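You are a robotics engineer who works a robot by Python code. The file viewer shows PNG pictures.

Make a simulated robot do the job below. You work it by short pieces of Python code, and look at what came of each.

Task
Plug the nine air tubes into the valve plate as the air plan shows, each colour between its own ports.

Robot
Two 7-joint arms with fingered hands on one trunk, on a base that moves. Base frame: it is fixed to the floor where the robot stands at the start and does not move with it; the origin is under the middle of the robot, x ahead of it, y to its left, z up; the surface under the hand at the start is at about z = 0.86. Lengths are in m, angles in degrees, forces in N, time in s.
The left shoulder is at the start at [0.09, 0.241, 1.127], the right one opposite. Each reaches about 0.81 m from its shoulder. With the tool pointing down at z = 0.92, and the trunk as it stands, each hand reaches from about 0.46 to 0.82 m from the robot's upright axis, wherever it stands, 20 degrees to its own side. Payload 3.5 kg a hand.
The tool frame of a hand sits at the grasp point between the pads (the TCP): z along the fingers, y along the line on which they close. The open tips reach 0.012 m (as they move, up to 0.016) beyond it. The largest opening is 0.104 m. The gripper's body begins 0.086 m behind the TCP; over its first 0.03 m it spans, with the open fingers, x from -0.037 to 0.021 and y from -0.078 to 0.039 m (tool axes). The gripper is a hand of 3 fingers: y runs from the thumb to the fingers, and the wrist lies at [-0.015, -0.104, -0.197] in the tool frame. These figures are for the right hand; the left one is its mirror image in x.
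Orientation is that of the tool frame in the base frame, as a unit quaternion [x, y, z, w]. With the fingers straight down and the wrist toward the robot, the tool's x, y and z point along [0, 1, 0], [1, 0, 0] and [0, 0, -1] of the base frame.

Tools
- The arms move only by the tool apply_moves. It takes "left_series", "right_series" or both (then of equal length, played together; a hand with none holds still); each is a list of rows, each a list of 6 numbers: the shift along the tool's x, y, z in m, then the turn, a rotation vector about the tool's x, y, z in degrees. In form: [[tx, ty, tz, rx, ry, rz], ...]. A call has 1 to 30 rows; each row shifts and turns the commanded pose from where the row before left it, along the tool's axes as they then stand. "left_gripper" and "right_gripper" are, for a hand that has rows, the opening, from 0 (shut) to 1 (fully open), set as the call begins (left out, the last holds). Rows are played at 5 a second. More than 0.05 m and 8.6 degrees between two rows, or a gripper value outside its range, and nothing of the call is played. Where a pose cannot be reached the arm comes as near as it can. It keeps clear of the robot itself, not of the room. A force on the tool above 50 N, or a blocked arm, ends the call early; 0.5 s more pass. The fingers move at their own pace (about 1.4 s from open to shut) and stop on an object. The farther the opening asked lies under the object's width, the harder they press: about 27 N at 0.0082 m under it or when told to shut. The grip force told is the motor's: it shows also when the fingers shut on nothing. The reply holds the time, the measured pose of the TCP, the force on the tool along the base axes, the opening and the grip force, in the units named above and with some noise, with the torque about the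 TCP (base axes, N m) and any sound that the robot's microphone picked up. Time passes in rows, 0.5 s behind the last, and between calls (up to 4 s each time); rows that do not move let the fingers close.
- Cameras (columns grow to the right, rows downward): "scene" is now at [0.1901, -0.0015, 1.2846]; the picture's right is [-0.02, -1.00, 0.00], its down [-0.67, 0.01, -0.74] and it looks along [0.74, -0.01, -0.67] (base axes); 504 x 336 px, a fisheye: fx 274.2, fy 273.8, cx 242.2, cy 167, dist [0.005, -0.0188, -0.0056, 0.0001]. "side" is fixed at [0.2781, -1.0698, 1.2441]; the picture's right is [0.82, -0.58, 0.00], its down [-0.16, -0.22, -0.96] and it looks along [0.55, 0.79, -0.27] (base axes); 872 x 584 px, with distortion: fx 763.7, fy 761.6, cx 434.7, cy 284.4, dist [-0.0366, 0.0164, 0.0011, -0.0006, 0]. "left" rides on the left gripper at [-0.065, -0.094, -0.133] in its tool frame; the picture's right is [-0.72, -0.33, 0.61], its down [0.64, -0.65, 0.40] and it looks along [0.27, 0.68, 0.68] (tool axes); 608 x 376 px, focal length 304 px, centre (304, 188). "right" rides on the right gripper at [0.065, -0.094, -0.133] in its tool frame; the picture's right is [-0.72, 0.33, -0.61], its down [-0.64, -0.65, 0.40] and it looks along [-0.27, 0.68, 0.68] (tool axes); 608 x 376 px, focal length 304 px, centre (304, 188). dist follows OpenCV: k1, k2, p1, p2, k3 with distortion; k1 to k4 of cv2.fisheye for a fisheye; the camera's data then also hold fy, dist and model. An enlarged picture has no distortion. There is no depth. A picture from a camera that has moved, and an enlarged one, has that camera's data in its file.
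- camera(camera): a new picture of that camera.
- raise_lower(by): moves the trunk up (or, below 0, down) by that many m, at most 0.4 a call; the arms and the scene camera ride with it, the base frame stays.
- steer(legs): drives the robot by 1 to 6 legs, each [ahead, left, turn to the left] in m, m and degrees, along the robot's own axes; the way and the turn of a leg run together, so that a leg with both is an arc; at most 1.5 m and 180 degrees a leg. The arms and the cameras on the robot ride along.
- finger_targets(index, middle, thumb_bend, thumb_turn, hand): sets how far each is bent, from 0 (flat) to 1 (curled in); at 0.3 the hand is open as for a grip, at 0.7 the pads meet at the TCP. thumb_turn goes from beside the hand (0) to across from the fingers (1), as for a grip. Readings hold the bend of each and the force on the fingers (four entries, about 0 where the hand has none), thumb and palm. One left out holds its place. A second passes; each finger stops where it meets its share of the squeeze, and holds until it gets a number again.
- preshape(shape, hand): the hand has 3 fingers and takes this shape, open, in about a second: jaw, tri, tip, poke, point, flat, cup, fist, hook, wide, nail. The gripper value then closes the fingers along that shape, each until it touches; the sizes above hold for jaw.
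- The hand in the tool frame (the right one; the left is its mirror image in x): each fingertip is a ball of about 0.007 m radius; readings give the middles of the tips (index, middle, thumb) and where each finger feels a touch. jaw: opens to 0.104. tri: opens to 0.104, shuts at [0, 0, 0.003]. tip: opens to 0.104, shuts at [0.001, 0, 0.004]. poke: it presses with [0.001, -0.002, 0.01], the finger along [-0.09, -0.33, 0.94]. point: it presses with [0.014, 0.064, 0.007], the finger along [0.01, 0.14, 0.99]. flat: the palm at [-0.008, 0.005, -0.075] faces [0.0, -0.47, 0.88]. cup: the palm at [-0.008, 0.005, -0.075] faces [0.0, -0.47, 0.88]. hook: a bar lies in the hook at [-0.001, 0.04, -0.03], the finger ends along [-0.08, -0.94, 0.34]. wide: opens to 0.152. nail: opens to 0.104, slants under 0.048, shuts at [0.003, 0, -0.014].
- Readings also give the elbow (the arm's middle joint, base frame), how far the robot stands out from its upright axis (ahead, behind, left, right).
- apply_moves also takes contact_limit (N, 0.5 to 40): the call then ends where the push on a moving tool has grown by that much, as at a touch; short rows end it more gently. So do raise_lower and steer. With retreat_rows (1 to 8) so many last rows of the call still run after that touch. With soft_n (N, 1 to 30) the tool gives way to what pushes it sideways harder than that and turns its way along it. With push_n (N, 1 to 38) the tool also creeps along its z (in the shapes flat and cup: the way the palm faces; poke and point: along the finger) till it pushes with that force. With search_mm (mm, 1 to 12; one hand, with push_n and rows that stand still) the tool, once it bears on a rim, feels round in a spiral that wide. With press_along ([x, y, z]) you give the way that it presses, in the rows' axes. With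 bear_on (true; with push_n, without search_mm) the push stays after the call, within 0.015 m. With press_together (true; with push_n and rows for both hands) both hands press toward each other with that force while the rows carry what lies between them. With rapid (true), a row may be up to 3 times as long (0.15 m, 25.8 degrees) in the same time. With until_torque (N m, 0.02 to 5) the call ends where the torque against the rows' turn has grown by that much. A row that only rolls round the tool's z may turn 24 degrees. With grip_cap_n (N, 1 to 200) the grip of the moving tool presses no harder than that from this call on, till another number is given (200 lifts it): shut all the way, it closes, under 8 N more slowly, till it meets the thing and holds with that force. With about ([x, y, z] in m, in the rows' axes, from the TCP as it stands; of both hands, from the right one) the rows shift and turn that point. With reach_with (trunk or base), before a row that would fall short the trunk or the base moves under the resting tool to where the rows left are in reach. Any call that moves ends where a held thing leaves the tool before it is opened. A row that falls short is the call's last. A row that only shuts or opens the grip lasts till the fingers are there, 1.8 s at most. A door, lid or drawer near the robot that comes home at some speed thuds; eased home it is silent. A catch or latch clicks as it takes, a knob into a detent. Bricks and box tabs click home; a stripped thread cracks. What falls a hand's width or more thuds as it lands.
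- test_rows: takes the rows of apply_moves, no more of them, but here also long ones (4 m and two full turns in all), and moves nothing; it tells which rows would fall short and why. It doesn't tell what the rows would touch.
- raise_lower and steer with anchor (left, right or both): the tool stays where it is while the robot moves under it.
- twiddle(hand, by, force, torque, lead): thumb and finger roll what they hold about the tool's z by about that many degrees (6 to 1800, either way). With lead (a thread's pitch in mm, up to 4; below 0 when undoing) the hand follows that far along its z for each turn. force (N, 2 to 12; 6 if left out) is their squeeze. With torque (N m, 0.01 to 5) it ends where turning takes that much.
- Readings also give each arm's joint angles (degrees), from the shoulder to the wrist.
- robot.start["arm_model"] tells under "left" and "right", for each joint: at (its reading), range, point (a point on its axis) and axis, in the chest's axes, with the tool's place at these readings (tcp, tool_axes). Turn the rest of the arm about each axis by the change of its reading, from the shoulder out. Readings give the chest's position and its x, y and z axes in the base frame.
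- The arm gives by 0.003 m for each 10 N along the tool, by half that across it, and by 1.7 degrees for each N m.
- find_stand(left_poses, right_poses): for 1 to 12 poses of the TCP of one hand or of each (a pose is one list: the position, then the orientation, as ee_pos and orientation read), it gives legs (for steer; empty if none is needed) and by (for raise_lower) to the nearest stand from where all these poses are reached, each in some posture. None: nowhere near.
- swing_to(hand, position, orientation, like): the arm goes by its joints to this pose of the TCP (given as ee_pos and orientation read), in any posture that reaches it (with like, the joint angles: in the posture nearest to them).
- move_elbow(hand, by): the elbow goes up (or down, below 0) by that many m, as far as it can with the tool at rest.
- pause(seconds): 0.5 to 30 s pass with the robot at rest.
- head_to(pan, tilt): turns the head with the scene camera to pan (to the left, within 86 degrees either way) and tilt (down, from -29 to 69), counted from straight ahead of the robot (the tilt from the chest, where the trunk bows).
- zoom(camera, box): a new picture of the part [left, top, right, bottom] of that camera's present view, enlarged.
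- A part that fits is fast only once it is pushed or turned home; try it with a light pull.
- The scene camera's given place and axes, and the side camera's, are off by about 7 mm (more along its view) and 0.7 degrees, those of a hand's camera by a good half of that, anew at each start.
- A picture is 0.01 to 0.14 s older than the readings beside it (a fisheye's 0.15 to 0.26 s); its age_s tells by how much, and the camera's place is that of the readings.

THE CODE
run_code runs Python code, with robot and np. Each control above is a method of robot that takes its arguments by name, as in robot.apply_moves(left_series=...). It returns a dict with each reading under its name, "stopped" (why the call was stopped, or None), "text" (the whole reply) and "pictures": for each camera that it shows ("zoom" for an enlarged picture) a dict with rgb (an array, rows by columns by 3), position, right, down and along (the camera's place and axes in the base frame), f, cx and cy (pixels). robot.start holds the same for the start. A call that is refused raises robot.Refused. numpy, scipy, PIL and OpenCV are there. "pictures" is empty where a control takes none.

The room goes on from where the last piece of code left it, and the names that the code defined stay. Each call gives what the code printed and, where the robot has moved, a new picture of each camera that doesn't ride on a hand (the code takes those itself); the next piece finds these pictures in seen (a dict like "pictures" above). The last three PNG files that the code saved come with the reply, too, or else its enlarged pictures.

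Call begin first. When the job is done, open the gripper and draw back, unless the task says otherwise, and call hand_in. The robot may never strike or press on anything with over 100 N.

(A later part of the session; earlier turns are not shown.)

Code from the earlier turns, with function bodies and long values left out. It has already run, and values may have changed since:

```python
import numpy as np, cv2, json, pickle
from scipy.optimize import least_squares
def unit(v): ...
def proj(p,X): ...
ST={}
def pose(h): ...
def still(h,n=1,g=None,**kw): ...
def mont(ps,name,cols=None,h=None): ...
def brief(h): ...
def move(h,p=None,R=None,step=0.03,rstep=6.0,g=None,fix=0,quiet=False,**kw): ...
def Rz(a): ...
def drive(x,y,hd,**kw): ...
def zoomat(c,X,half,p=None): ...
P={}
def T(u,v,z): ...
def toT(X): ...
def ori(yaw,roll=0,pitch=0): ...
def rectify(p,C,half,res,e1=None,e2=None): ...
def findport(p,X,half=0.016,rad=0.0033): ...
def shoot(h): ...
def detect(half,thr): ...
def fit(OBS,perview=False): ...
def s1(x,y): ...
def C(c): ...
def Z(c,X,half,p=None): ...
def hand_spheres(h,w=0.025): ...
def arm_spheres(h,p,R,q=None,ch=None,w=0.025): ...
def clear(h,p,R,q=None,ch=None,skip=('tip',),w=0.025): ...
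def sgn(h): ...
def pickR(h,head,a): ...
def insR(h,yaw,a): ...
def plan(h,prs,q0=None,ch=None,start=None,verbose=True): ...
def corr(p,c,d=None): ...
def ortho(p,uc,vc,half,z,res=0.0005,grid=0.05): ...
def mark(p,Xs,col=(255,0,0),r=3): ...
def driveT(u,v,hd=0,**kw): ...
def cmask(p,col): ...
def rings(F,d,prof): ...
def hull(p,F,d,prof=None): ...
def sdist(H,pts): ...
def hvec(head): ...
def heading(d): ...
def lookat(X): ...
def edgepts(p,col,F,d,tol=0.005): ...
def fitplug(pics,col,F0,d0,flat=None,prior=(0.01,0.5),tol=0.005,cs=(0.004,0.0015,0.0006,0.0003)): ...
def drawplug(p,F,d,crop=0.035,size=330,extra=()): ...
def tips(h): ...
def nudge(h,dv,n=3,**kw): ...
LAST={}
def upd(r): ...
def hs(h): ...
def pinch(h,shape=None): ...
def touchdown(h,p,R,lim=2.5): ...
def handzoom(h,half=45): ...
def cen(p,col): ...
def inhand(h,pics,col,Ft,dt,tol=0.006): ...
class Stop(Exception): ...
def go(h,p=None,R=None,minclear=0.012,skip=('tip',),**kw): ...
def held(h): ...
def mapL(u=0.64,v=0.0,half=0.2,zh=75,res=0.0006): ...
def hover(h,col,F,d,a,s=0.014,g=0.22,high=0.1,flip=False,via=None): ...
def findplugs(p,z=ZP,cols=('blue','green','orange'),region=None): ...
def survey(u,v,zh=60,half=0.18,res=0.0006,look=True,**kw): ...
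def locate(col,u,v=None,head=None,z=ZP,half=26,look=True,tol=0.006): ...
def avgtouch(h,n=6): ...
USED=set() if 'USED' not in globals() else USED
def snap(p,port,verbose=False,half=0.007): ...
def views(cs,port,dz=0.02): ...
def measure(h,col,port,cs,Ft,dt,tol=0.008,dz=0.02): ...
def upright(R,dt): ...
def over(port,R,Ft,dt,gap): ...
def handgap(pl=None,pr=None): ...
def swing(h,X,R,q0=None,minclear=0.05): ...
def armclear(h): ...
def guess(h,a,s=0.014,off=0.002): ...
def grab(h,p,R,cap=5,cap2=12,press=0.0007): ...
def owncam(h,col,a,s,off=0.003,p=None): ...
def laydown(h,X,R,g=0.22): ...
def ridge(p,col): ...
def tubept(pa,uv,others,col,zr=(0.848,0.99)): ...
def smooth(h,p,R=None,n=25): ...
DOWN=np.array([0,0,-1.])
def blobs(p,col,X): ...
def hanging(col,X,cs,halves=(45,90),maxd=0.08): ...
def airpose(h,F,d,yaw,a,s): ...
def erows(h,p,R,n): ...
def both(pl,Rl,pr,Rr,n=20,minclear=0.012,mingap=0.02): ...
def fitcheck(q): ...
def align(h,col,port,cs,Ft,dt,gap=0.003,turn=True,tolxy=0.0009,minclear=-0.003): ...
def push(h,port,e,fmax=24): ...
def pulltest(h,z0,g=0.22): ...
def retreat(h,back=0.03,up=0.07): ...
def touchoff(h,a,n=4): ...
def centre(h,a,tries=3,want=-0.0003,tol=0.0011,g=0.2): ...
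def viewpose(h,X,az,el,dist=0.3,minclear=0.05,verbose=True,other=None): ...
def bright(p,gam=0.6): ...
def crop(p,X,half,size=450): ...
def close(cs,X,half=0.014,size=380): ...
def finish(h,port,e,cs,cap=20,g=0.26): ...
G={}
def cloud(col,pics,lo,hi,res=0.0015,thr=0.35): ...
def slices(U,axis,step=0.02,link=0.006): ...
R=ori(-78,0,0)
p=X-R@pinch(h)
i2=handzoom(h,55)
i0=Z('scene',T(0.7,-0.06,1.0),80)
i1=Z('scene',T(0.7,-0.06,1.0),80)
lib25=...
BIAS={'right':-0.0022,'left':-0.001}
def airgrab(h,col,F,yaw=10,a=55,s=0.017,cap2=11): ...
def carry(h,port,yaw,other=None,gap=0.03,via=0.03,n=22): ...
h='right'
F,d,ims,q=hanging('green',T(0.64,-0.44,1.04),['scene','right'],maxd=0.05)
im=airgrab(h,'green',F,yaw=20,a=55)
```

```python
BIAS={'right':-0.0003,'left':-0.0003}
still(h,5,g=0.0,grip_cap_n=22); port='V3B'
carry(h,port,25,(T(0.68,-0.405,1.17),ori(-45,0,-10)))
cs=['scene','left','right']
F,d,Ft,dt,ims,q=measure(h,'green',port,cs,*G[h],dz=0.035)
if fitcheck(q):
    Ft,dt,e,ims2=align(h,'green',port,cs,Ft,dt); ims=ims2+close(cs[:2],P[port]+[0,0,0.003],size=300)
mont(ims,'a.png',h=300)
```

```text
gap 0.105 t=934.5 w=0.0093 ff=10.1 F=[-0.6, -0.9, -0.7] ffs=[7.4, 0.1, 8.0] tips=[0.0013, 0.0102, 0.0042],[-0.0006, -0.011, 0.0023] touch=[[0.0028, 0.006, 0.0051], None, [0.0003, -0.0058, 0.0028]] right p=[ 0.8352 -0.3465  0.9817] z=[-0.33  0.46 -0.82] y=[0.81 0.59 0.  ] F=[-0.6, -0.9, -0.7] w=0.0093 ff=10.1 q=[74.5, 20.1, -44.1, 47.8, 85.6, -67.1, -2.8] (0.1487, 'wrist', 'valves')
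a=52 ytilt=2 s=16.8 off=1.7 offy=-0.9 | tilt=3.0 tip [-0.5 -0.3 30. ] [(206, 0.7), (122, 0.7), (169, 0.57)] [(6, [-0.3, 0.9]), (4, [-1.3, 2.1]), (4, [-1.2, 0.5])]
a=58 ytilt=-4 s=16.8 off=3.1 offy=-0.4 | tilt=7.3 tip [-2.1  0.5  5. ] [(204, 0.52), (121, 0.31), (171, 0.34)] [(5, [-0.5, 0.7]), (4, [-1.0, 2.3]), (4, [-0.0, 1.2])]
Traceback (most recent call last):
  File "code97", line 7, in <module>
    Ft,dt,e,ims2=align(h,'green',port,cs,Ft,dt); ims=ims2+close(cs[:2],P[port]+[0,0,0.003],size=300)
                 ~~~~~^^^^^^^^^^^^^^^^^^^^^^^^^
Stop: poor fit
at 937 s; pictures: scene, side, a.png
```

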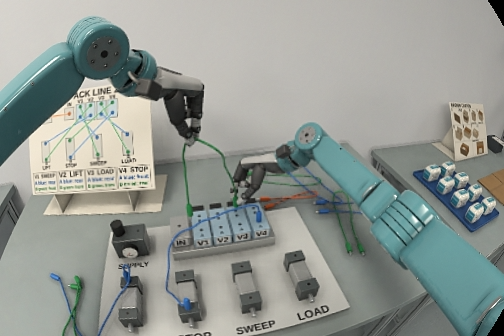

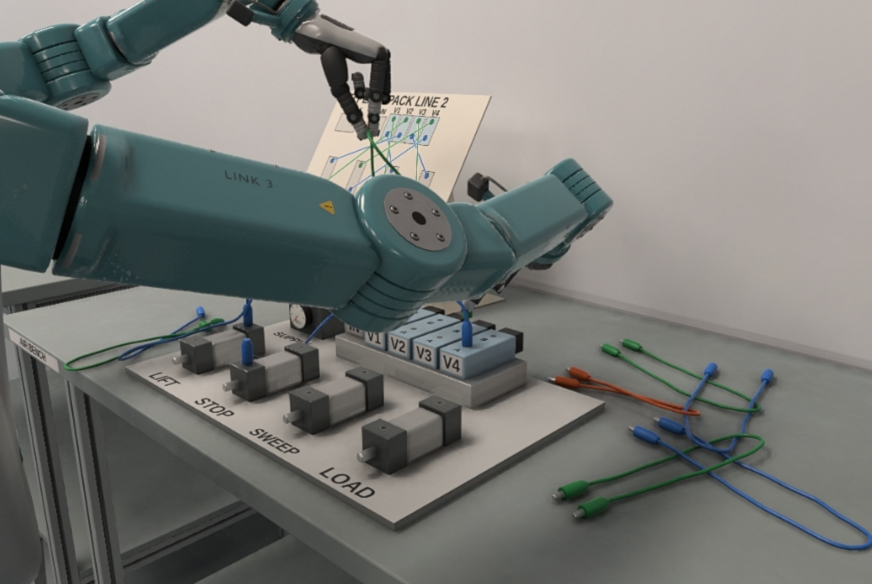

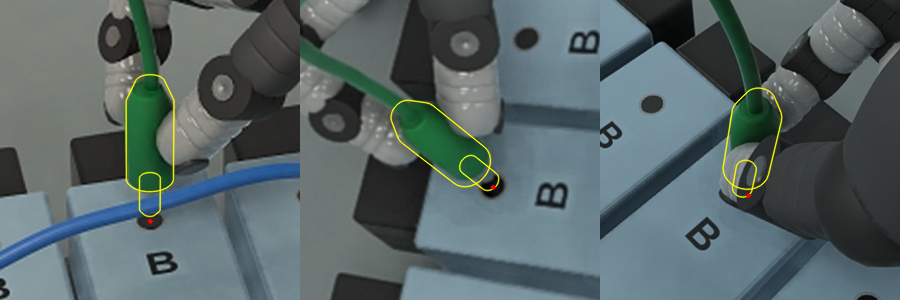

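```python
pics=views(cs,port); out=[]
P0,R0=pose(h); Fg,dg=P0+R0@Ft,R0@dt
for p_ in pics:
    q_=dict(bright(p_)); im=q_['rgb'].copy(); pts,sc=edgepts(p_,'green',Fg,dg,0.004)
    for x,y in pts.astype(int): im[y,x]=(255,0,0)
    q_['rgb']=im; out.append(drawplug(q_,Fg,dg,0.028,450,[P[port]])); u=proj(p_,Fg-dg*0.024).astype(int); print(p_['rgb'][u[1],u[0]],p_.get('snap'))
mont(out,'a.png')
```

```text
[32 87 47] (5, [-0.5, 0.7])
[24 87 45] (4, [-1.0, 2.3])
[25 88 47] (4, [-0.0, 1.2])
at 937 s; pictures: a.png
```

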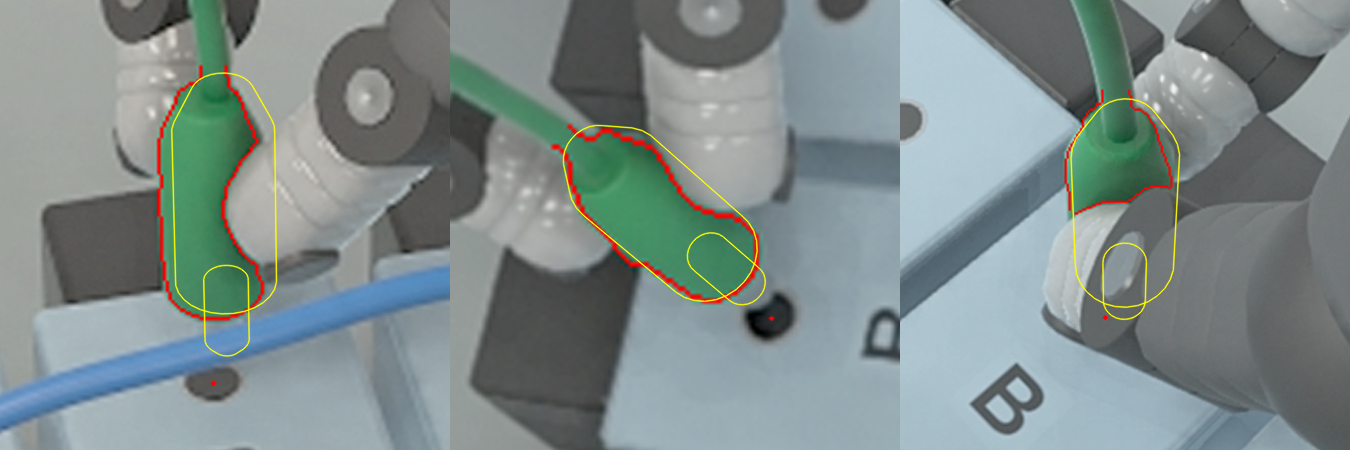

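```python
lib26 = r'''
def fitplug(pics,col,F0,d0,flat=None,prior=(0.01,0.5),tol=0.005,cs=(0.004,0.0015,0.0006,0.0003),multi=0):
    "F: centre of the sleeve's front face, d: way the stem points"
    F0=np.array(F0,float); d0=unit(d0); M0=F0-d0*0.015
    E=[edgepts(p,col,F0,d0,tol) for p in pics]
    a=unit(np.cross(d0,[0,0,1.] if abs(d0[2])<0.9 else [1.,0,0])); b=np.cross(d0,a)
    def un(x):
        x=x*0.001
        if flat is not None:
            d=unit(d0+a*x[2]*50); M=np.array([M0[0]+x[0],M0[1]+x[1],flat])
        else:
            d=unit(d0+(a*x[3]+b*x[4])*50); M=M0+x[:3]
        return M+d*0.015,d
    def res(x,c):
        F,d=un(x); out=[]
        for p,(pts,sc) in zip(pics,E):
            if len(pts)==0: continue
            s=(sdist(hull(p,F,d),pts)+0.5)/sc+0.0001
            cc=np.where(s>0,(2 if c>0.001 else 1.3)*c,c); out.append(s/np.sqrt(1+(s/cc)**2)/0.0003/np.sqrt(max(len(pts),100))*8)
        k=2 if flat is not None else 3
        return np.concatenate(out+[x[:k]*0.001/prior[0],x[k:]*0.05/prior[1]])
    def jac(x,c):
        r0=res(x,c); return np.array([(res(x+e,c)-r0)/0.04 for e in 0.04*np.eye(len(x))]).T
    n=3 if flat is not None else 5; best=None; rng=np.random.default_rng(0)
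    S=[(np.zeros(n),cs[k0:]) for k0 in range(len(cs)-1)]+[(rng.normal(size=n)*np.array([1.2,1.2,1.2,0.5,0.5])[:n],cs[-2:]) for i in range(multi)]
    for x,cc in S:
        for c in cc:
            s=least_squares(res,x,jac=jac,args=(c,),max_nfev=15,ftol=1e-4); x=s.x
        if best is None or s.cost<best.cost: best=s
    F,d=un(best.x); q=[]
    for p,(pts,sc) in zip(pics,E):
        q.append((len(pts),round(float(np.mean(np.abs((sdist(hull(p,F,d),pts)+0.5)/sc+0.0001)<0.0005)),2) if len(pts) else 0))
    return F,d,q
def measure(h,col,port,cs,Ft,dt,tol=0.008,dz=0.02,ang=0.15):
    p,R=pose(h); pics=views(cs,port,dz); d0=R@dt
    F,d,q=fitplug(pics,col,p+R@Ft,d0,tol=tol,prior=(0.005,ang),multi=4); M=F-d*0.015
    F2,d2,q2=fitplug(pics,col,M+d0*0.015,d0,tol=0.003,prior=(0.003,ang),cs=(0.0015,0.0006,0.0003),multi=4)
    if sum(x[1] for x in q2)>=sum(x[1] for x in q)-0.05: F,d,q=F2,d2,q2
    Ft=R.T@(F-p); dt=R.T@d; c=pinch(h); s=(Ft-c)@dt; off=Ft-s*dt-c; n=unit(np.cross([0,1.,0],dt))*(-sgn(h)); n=n*np.sign(n[2]+sgn(h)*n[0])
    tip=toT(F+d*0.011-P[port])*1000
    print('a=%.0f ytilt=%.0f s=%.1f off=%.1f offy=%.1f | tilt=%.1f'%(np.degrees(np.arctan2(dt[2],-sgn(h)*dt[0])),np.degrees(np.arcsin(dt[1])),s*1000,off@n*1000,off[1]*1000,np.degrees(np.arccos(-d[2]))),'tip',tip.round(1),q,[x.get('snap') for x in pics])
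    return F,d,Ft,dt,[drawplug(x,F,d,0.035,300,[P[port]]) for x in pics],q
def align(h,col,port,cs,Ft,dt,gap=0.003,turn=True,tolxy=0.0009,minclear=-0.003,first=True):
    if first:
        R=upright(pose(h)[1],dt) if turn and (pose(h)[1]@dt)[2]>-0.9985 else pose(h)[1]; p=over(port,R,Ft,dt,gap+0.002)
        go(h,p,R,step=0.006,rstep=2,fix=1,minclear=minclear,quiet=True)
    for i in range(4):
        if not held(h): raise Stop('lost hold')
        F,d,Ft,dt,ims,q=measure(h,col,port,cs,Ft,dt,tol=0.004,ang=0.02)
        if not fitcheck(q): mont(ims,'a.png'); raise Stop('poor fit')
        G[h]=(Ft,dt); e=P[port]-(F+d*0.011)
        if np.hypot(e[0],e[1])<tolxy or i==3: break
        nudge(h,[e[0]*0.85,e[1]*0.85,np.clip(e[2]+gap,-0.001,0.003)],2)
    return Ft,dt,e,ims
'''
open('lib26.py','w').write(lib26); exec(lib26)
Ft,dt,e,ims2=align(h,'green',port,cs,Ft,dt,first=False)
mont(ims2+close(cs[:2],P[port]+[0,0,0.003],size=300),'a.png',h=300)
```

```text
a=52 ytilt=1 s=18.0 off=3.1 offy=0.3 | tilt=0.9 tip [ 1.6 -0.8  3.3] [(204, 0.71), (119, 0.18), (172, 0.45)] [(5, [-0.5, 0.7]), (4, [-1.0, 2.3]), (4, [-0.0, 1.2])]
a=51 ytilt=1 s=16.8 off=2.2 offy=-1.0 | tilt=1.4 tip [-0.4 -1.4  4.3] [(202, 0.74), (124, 0.65), (171, 0.56)] [(5, [-0.8, 0.8]), (4, [-1.1, 2.1]), (4, [-1.1, -0.4])]
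a=51 ytilt=-1 s=16.3 off=3.1 offy=-0.2 | tilt=2.6 tip [-0.8 -0.5  3.4] [(203, 0.72), (126, 0.67), (176, 0.57)] [(5, [-0.6, 0.6]), (3, [-1.1, 2.0]), (4, [-0.4, 0.1])]
a=51 ytilt=-1 s=15.8 off=2.2 offy=-0.2 | tilt=3.0 tip [-0.8 -0.8  2.1] [(202, 0.62), (126, 0.65), (176, 0.58)] [(4, [-0.7, 0.6]), (3, [-1.1, 2.0]), (4, [0.2, 1.1])]
at 940 s; pictures: scene, side, a.png
```

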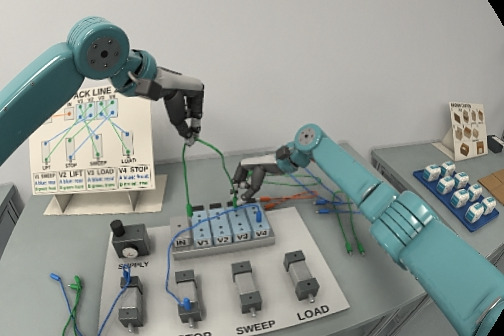

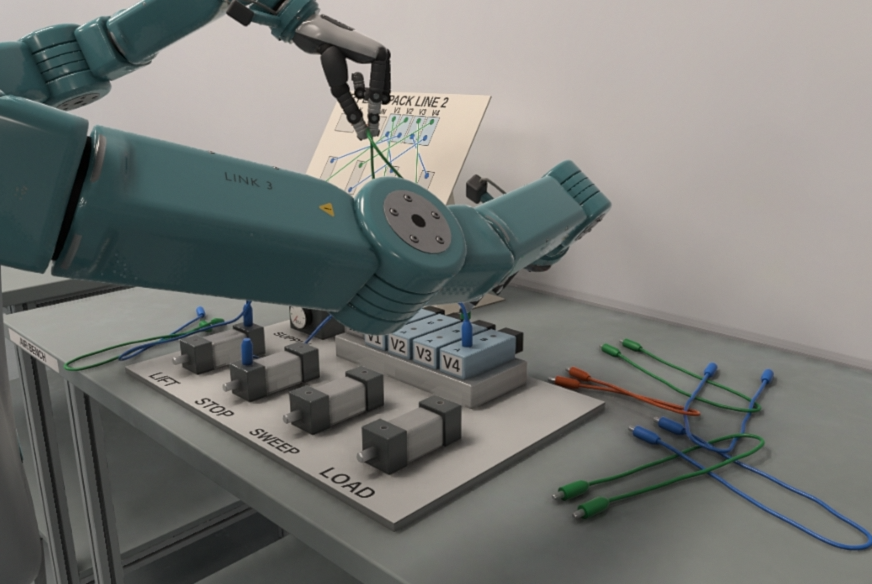

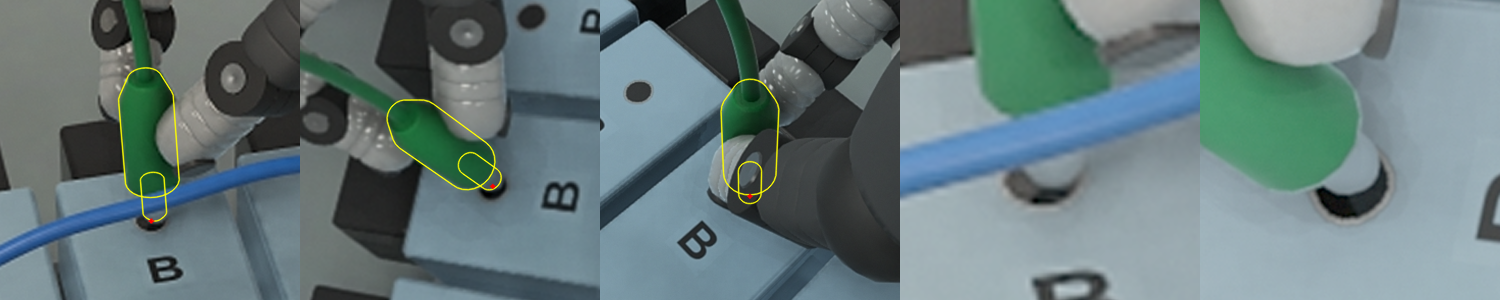

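```python
mont(finish(h,port,e*[1.4,1.4,1],['scene','left'],cap=26,g=0.22),'a.png')
```

```text
push -2.7:-0.1 0.1:0.1 -0.2:0.8 0.3:1.1 1.0:1.8 2.2:2.8 4.6:1.4 stopped in row 4 (right hand): the held thing left the tool; the commanded pose is now the measured one held=False  ['stopped in row 4 (right hand): the held thing left the tool; the commanded pose is now the measured one']
t=948.3 w=0.0012 ff=17.8 F=[0.54, -0.15, 1.37] ffs=[0.0, 0.1, 0.1] tips=[0.0017, 0.0061, 0.0036],[-0.0007, -0.0023, 0.0017] touch=None
Traceback (most recent call last):
  File "code100", line 1, in <module>
    mont(finish(h,port,e*[1.4,1.4,1],['scene','left'],cap=26,g=0.22),'a.png')
         ~~~~~~^^^^^^^^^^^^^^^^^^^^^^^^^^^^^^^^^^^^^^^^^^^^^^^^^^^^^
Stop: no snap
at 949 s; pictures: scene, side, a.png
```

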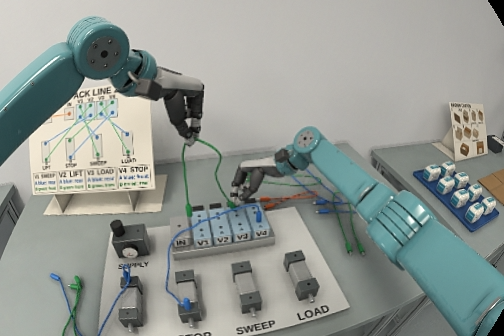

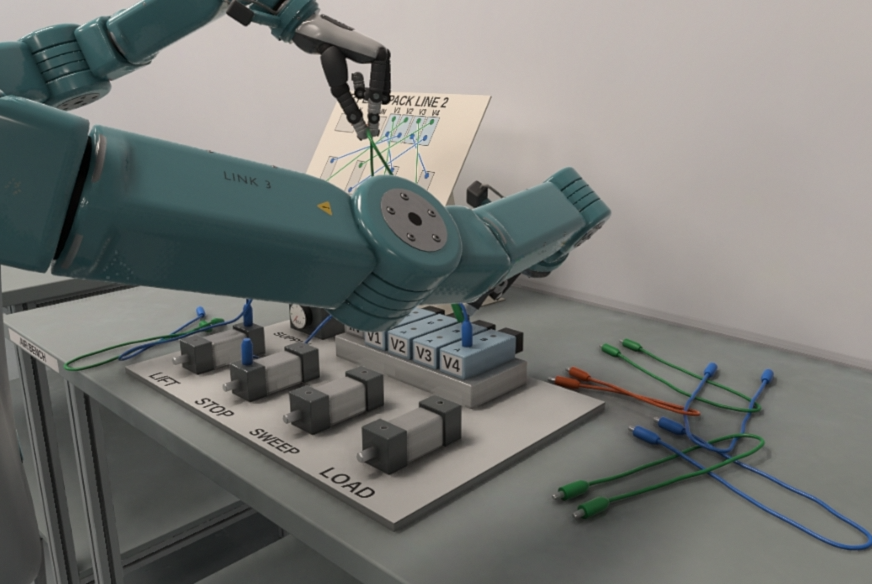

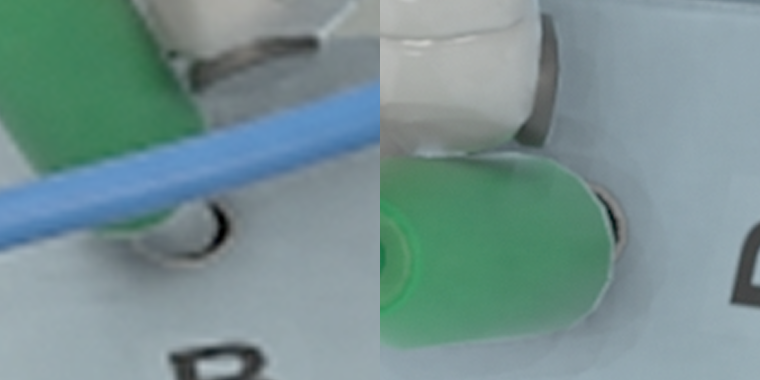

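```python
lib27 = r'''
def centre(h,a,tries=4,want=-0.0015,tol=0.0009,g=0.2):
    for i in range(tries+1):
        o=touchoff(h,a,5); print('touch off %.1f'%(o*1000),end='; ')
        if abs(o-want)<tol or i==tries: return o
        nv=pose(h)[1]@np.array([sgn(h)*np.sin(np.radians(a)),0,np.cos(np.radians(a))])
        still(h,3,g=g); nudge(h,nv*np.clip((o-want)*0.9,-0.003,0.003),6); still(h,10,g=0.0,grip_cap_n=4)
        if not held(h): raise Stop('no hold')
def toff(h):
    dt=G[h][1]; nt=np.array([sgn(h)*dt[2],0,-sgn(h)*dt[0]]); t=LAST.get(h+'_touch'); c=np.array(ST[h+'_fingertips'])
    return float((np.array(t[0])-c[0])@nt+(np.array(t[2])-c[2])@nt) if t and t[0] and t[2] else np.nan
def push(h,port,e,fmax=24,cap=18,z0=None):
    first=z0 is None
    if first: z0=pose(h)[0][2]+e[2]; nudge(h,[e[0]*0.5,e[1]*0.5,min(0,e[2]+0.001)],2)
    dep=lambda:(z0-pose(h)[0][2])*1000; log=[]; snapd=False; f=np.zeros(3); entered=not first; firm=False
    for i in range(34):
        lat=np.clip(f[:2]*0.0001,-0.0004,0.0004); kw={}
        if entered and not firm and f[2]>4.5: kw=dict(grip_cap_n=cap); firm=True; log.append('firm')
        r=nudge(h,[lat[0],lat[1],-0.001 if not entered else -0.0014],3,**kw); f=np.array(LAST[h+'_mean force']); log.append('%.1f:%.1f[%.0f/%.0f]'%(dep(),f[2],toff(h)*1000,ST[h+'_finger forces'][0]))
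        if 'snap' in r['text'] or 'click' in r['text']: snapd=True; break
        if r['stopped'] or not held(h): log.append(str(r['stopped'])+' held=%s'%held(h)); break
        if not entered and f[2]>3:
            if dep()<1.2: log.append('ON RIM?'); break
            entered=True
        if f[2]>fmax or np.hypot(f[0],f[1])>8 or dep()>17: log.append('LIMIT %s'%f); break
    print('push',' '.join(log),'SNAP' if snapd else ''); return snapd,z0
def finish(h,port,e,cs,cap=18,g=0.22,z0=None):
    still(h,2,g=0.0,grip_cap_n=11)
    ok,z0=push(h,port,e,cap=cap,z0=z0); G['z0']=z0
    if not ok:
        print(hs(h)); mont(close(cs,P[port]+[0,0,0.003])+close(cs,P[port]+[0,0,0.015],0.04),'a.png'); raise Stop('no snap')
    USED.add(port)
    if not pulltest(h,z0,g=g):
        print(hs(h)); mont(close(cs,P[port]+[0,0,0.01],0.03),'a.png'); raise Stop('pull test open')
    retreat(h)
    return close(cs,P[port]+[0,0,0.012],0.03,300)
BIAS={'right':-0.0012,'left':-0.0012}
'''
open('lib27.py','w').write(lib27); exec(lib27)
still(h,4,g=0.22); retreat(h)
go(h,T(0.64,-0.62,1.05),insR('right',20,55),g=0.33,quiet=True)
go('left',pose('left')[0]+T(0.03,-0.04,0.06),step=0.008,quiet=True)
smooth('left',T(0.68,-0.45,1.31),ori(-45,0,-20),20)
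upd(robot.pause(seconds=15)); lookat(T(0.68,-0.46,1.03))
F,d,ims,q=hanging('green',T(0.68,-0.467,1.04),['scene','right'],maxd=0.05)
im=airgrab(h,'green',F,yaw=25,a=52,cap2=14)
mont(ims+im,'a.png',h=280)
```

```text
hanging [ 0.679  -0.4672  1.029 ] [ 0.    0.01 -1.  ] [(194, 0.96), (177, 0.95)]
air off 0.3 [(260, 0.82)]
air off -3.0 [(260, 0.92)]
air off -1.1 [(260, 0.82)]
touch off -1.8; t=992.8 w=0.0064 ff=6.3 F=[0.0, 0.09, -0.09] ffs=[7.4, 0.0, 7.3] tips=[0.0005, 0.0076, 0.0039],[0.0011, -0.0152, 0.0032] touch=[[0.001, 0.0025, 0.0042], None, [0.001, -0.0089, 0.0026]]
at 993 s; pictures: scene, side, a.png
```

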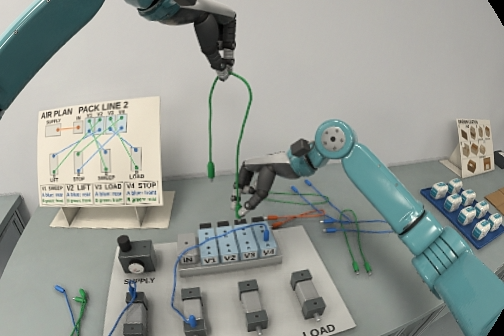

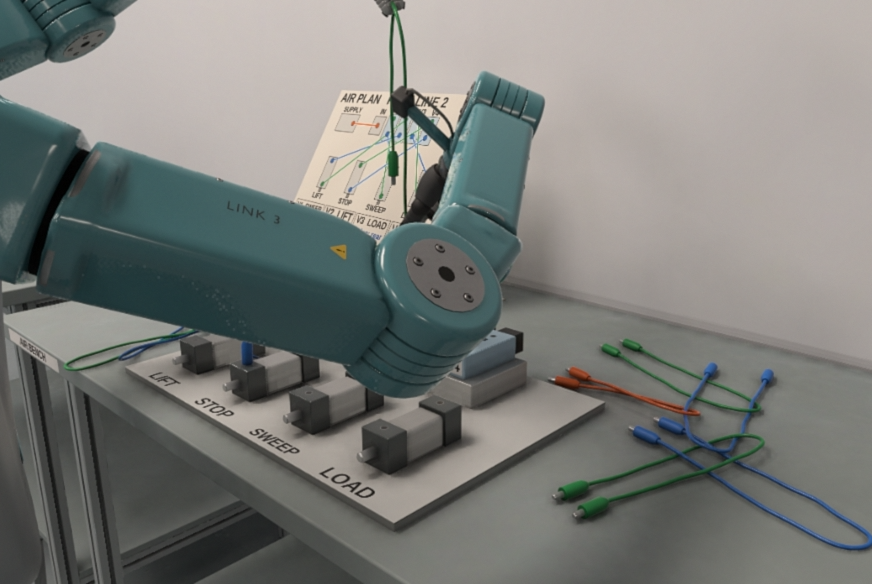

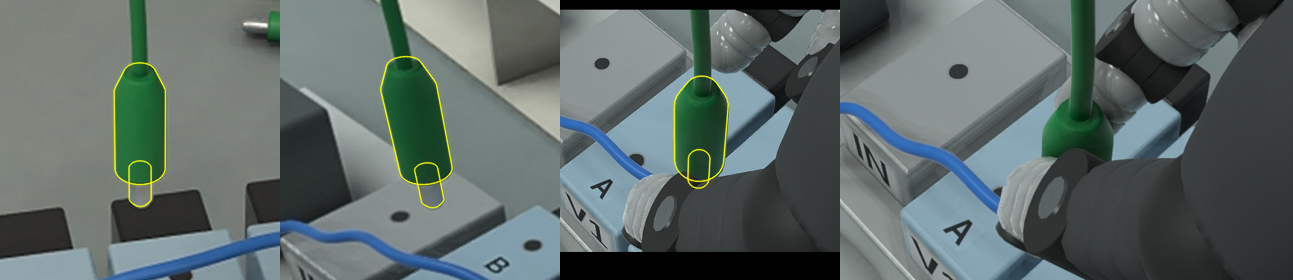

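```python
lib28 = r'''
def sety(h):
    t=LAST.get(h+'_touch')
    if not(t and t[0] and t[2]): still(h,1); t=LAST.get(h+'_touch')
    Ft,dt=G[h]; Ft=Ft.copy(); Ft[1]=(t[0][1]+t[2][1])/2; G[h]=(Ft,dt)
def lineup(h,col,port,cs,auto=True,**kw):
    sety(h)
    F,d,Ft,dt,ims,q=measure(h,col,port,cs,*G[h],dz=0.035)
    if not fitcheck(q) or np.degrees(np.arccos(-d[2]))>15: mont(ims,'a.png'); raise Stop('poor first fit')
    G[h]=(Ft,dt); Ft,dt,e,ims=align(h,col,port,cs,Ft,dt); G['e']=e
    ims=ims+close(cs[:2],P[port]+[0,0,0.003],size=300); mont(ims,'b.png',h=260)
    if auto and np.hypot(e[0],e[1])<0.0016:
        mont(finish(h,port,e,cs[:2],**kw),'a.png')
'''
open('lib28.py','w').write(lib28); exec(lib28)
sety(h)
carry(h,port,25,(T(0.68,-0.405,1.17),ori(-45,0,-10)),via=0.04)
lineup(h,'green',port,cs)
```

```text
gap 0.108 t=999.4 w=0.006 ff=6.1 F=[-0.2, -0.4, -0.1] ffs=[6.4, 0.0, 6.1] tips=[0.0005, 0.0092, 0.0043],[-0.0002, -0.0146, 0.0034] touch=[[0.0, 0.0043, 0.0043], None, [-0.0016, -0.0096, 0.002]] right p=[ 0.8358 -0.3456  0.9817] z=[-0.36  0.5  -0.79] y=[ 0.81  0.59 -0.  ] F=[-0.2, -0.4, -0.1] w=0.006 ff=6.1 q=[73.8, 17.3, -37.4, 43.4, 83.3, -69.9, -5.6] (0.144, 'elbow', 'cyl3')
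a=52 ytilt=-1 s=17.1 off=-2.6 offy=-1.9 | tilt=0.7 tip [-0.2 -3.  29.9] [(192, 0.62), (133, 0.64), (150, 0.54)] [(5, [-0.5, 1.1]), (4, [1.2, 0.1]), (4, [-0.6, 0.9])]
a=51 ytilt=0 s=18.9 off=-3.3 offy=-2.2 | tilt=1.2 tip [-0.4 -1.1  4. ] [(199, 0.61), (122, 0.43), (164, 0.57)] [(6, [-0.8, 0.7]), (4, [1.5, 0.3]), (4, [-0.5, 0.6])]
a=51 ytilt=0 s=18.4 off=-4.0 offy=-2.1 | tilt=1.5 tip [0.4 0.7 3.3] [(199, 0.61), (122, 0.59), (158, 0.55)] [(6, [-0.5, 0.6]), (3, [1.4, 0.1]), (4, [0.0, 0.6])]
push 0.4:0.4[-2/6] 0.6:2.0[-2/8] 2.1:3.8[-2/12] 2.2:4.1[-3/12] 2.4:5.6[-3/12] firm 4.1:3.9[-0/17] 7.1:4.0[-1/17] 7.6:5.3[-3/18] 7.1:5.6[-3/18] 8.4:6.7[-3/19] 8.8:8.0[-2/18] 9.6:9.5[-3/19] 9.9:11.0[-3/19] 10.8:12.6[-1/19] 11.0:14.0[-1/19] 11.3:15.3[-1/19] 9.9:17.0[-4/19] 10.2:18.6[-3/19] 10.8:20.2[-2/19] 13.9:20.8[-2/20] 13.5:21.2[-5/19] 22.2:13.4[nan/16] None held=False 
t=1027.5 w=0.0044 ff=17.6 F=[-4.13, 4.04, 13.39] ffs=[15.9, 0.1, 0.1] tips=[0.0029, 0.0002, 0.0022],[0.0054, -0.0069, 0.0009] touch=[[0.002, -0.0007, -0.0023], None, None]
Traceback (most recent call last):
  File "code102", line 18, in <module>
    lineup(h,'green',port,cs)
    ~~~~~~^^^^^^^^^^^^^^^^^^^
Stop: no snap
at 1028 s; pictures: scene, side, b.png, a.png
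```

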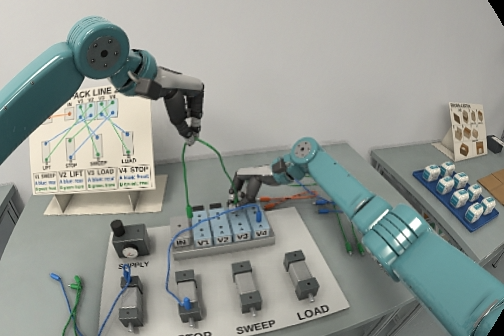

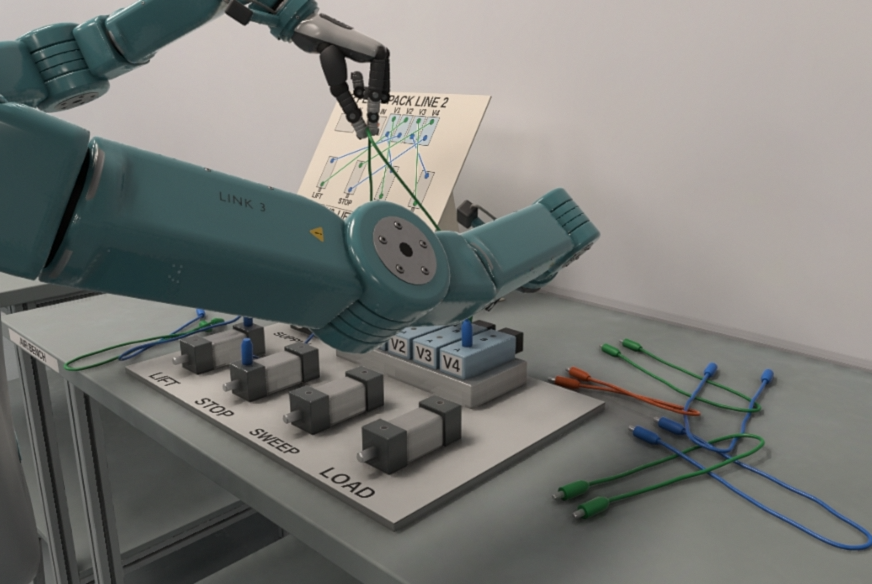

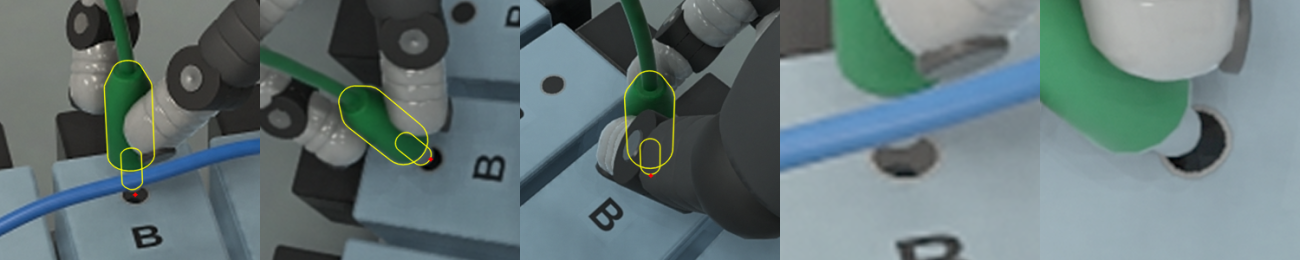

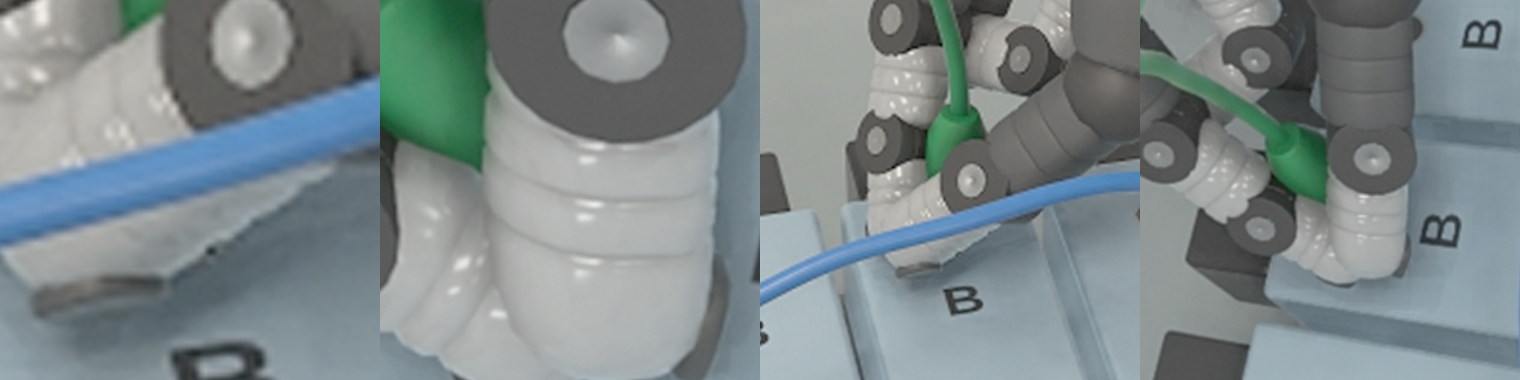

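```python
still(h,1,g=0.0,grip_cap_n=3)
for i in range(8):
    nudge(h,[0,0,0.002],2)
    if LAST[h+'_mean force'][2]<1: break
print(hs(h)); still(h,6,g=0.24); print(hs(h))
go('left',pose('left')[0]+T(0.01,-0.015,-0.01),step=0.01,quiet=True)
retreat(h)
P0=P[port]; pics=views(['scene','left','right'],port)
F,d,q=fitplug(pics,'green',P0+[0,0,0.003],DOWN,prior=(0.005,0.2),multi=4); print(toT(F-P0)*1000,toT(d),q)
mont([drawplug(x,F,d,0.03,330) for x in pics]+close(['scene'],P0+[0,0,0.005],size=330),'a.png')
```

```text
t=1031.7 w=0.0044 ff=2.6 F=[-4.89, 6.92, 0.99] ffs=[5.2, 0.0, 2.4] tips=[0.0018, 0.0039, 0.0036],[0.003, -0.0093, 0.0018] touch=[[-0.002, 0.0024, 0.0], None, [-0.0009, -0.0067, -0.0032]]
t=1039.1 w=0.0328 ff=2.8 F=[-0.41, 0.13, 1.04] ffs=[0.0, 0.0, 1.1] tips=[-0.0002, 0.0268, 0.0037],[0.0008, -0.0165, 0.0013] touch=[None, None, [-0.0047, -0.0188, 0.0116]]
[-0.3826 -0.4312  5.0121] [ 0.0232  0.0367 -0.9991] [(166, 0.76), (120, 0.88), (188, 0.87)]
at 1045 s; pictures: scene, side, a.png
```

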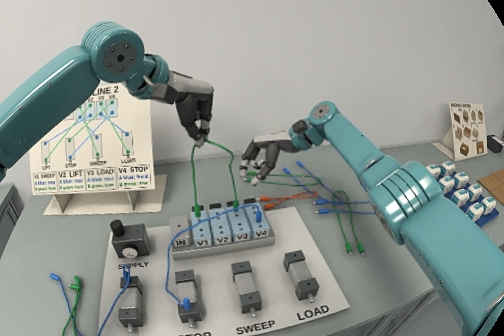

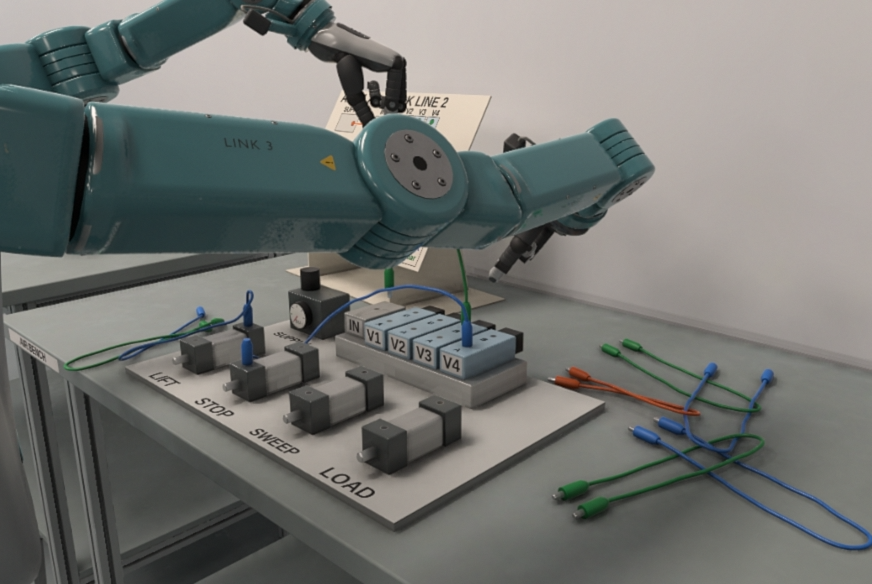

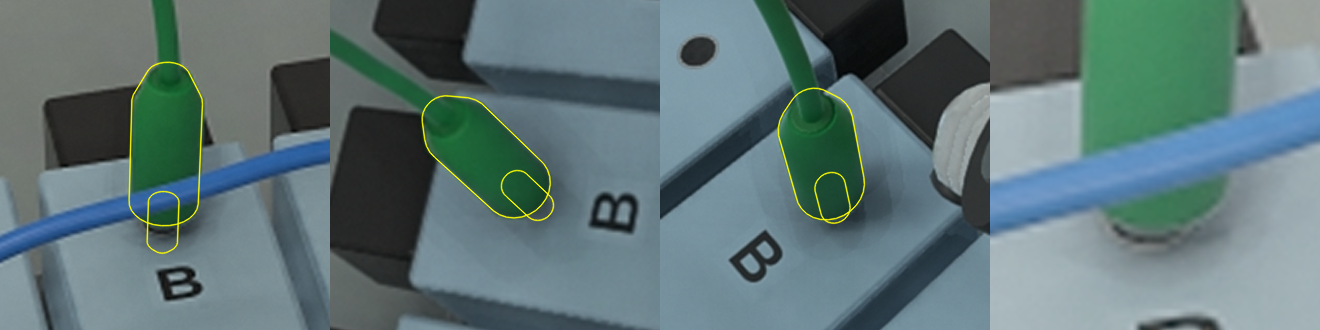

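```python
lib29 = r'''
def ftq(h,n=3):
    "mean force and torque at rest"
    Tq=[]
    for i in range(n):
        still(h,2); Tq.append(ST[h+'_wrist_torque'])
    return np.array(LAST[h+'_mean force']),np.mean(Tq,0)
def regrip(h,port,Fz,yaw,a=48,s=0.018,want=0.0):
    F=P[port]+[0,0,Fz]; p,R,nv=airpose(h,F,DOWN,yaw,a,s)
    go(h,p-nv*0.04+[0,0,0.03],R,g=0.24,quiet=True,minclear=0.005); go(h,p-nv*0.025,R,fix=1,quiet=True,minclear=0.003)
    r=move(h,p,R,step=0.005,contact_limit=4,quiet=True)
    if r['stopped']: raise Stop('regrip touch')
    move(h,p,R,fix=1,quiet=True)
    still(h,10,g=0.0,grip_cap_n=4); G[h]=guess(h,a,s,0)
    if not held(h): raise Stop('no hold')
    centre(h,a,want=want,tol=0.0008); print(hs(h))
    return pose(h)[0][2]+0.011-Fz
def push(h,port,e,fmax=24,cap=18,z0=None):
    first=z0 is None
    if first: z0=pose(h)[0][2]+e[2]; nudge(h,[e[0]*0.5,e[1]*0.5,min(0,e[2]+0.001)],2)
    else: still(h,3)
    dep=lambda:(z0-pose(h)[0][2])*1000; log=[]; snapd=False; f=np.zeros(3) if first else np.array(LAST[h+'_mean force']); entered=not first; firm=False
    for i in range(44):
        fl=np.hypot(f[0],f[1]); lat=np.clip(f[:2]*0.00025,-0.0007,0.0007)*(fl>0.35); kw={}
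        if entered and not firm and f[2]>4.5: kw=dict(grip_cap_n=cap); firm=True; log.append('firm')
        dz=-0.001 if not entered else (-0.0014 if fl<1.2 else -0.0003)
        r=nudge(h,[lat[0],lat[1],dz],4,**kw); f=np.array(LAST[h+'_mean force']); ft=toT(f); log.append('%.1f:%.1f(%.1f,%.1f)[%.0f]'%(dep(),f[2],ft[0],ft[1],toff(h)*1000))
        if 'snap' in r['text'] or 'click' in r['text']: snapd=True; break
        if r['stopped'] or not held(h): log.append(str(r['stopped'])+' held=%s'%held(h)); break
        if not entered and f[2]>3:
            if dep()<1.2: log.append('ON RIM?'); break
            entered=True
        if f[2]>fmax or np.hypot(f[0],f[1])>8 or dep()>17: log.append('LIMIT %s %s'%(f,ST[h+'_wrist_torque'])); break
    print('push',' '.join(log),'SNAP' if snapd else ''); return snapd,z0
'''
open('lib29.py','w').write(lib29); exec(lib29)
z0=regrip(h,port,0.005,20,a=48); print(ftq(h))
mont(finish(h,port,None,['scene','left'],cap=20,z0=z0),'a.png')
```

```text
touch off -1.2; touch off 1.4; touch off -0.5; t=1070.1 w=0.0093 ff=3.9 F=[-0.1, 0.02, -0.14] ffs=[4.4, 0.0, 4.3] tips=[0.0013, 0.0104, 0.0034],[0.0008, -0.0131, 0.0029] touch=[[0.001, 0.0055, 0.0035], None, [0.0002, -0.007, 0.0025]]
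(array([ 0.11, -0.12, -0.51]), array([ 0.0133, -0.0033, -0.0133]))
push 7.6:1.3(0.3,-0.3)[-1] 7.9:3.3(-0.3,-0.1)[-2] 7.8:5.0(0.4,-0.1)[-1] firm 8.7:5.7(0.2,0.0)[0] 9.1:9.1(0.4,-0.1)[-0] 9.4:9.4(0.0,-0.0)[1] 10.4:11.6(0.4,-0.4)[1] 11.5:8.9(-0.1,-0.0)[1] SNAP
pull 11.4:7.1 11.0:3.8 11.4:2.1 11.2:0.9 11.1:0.7 11.7:-0.1 11.2:-0.0 10.4:-3.0 HOLDS
at 1098 s; pictures: scene, side, a.png
```

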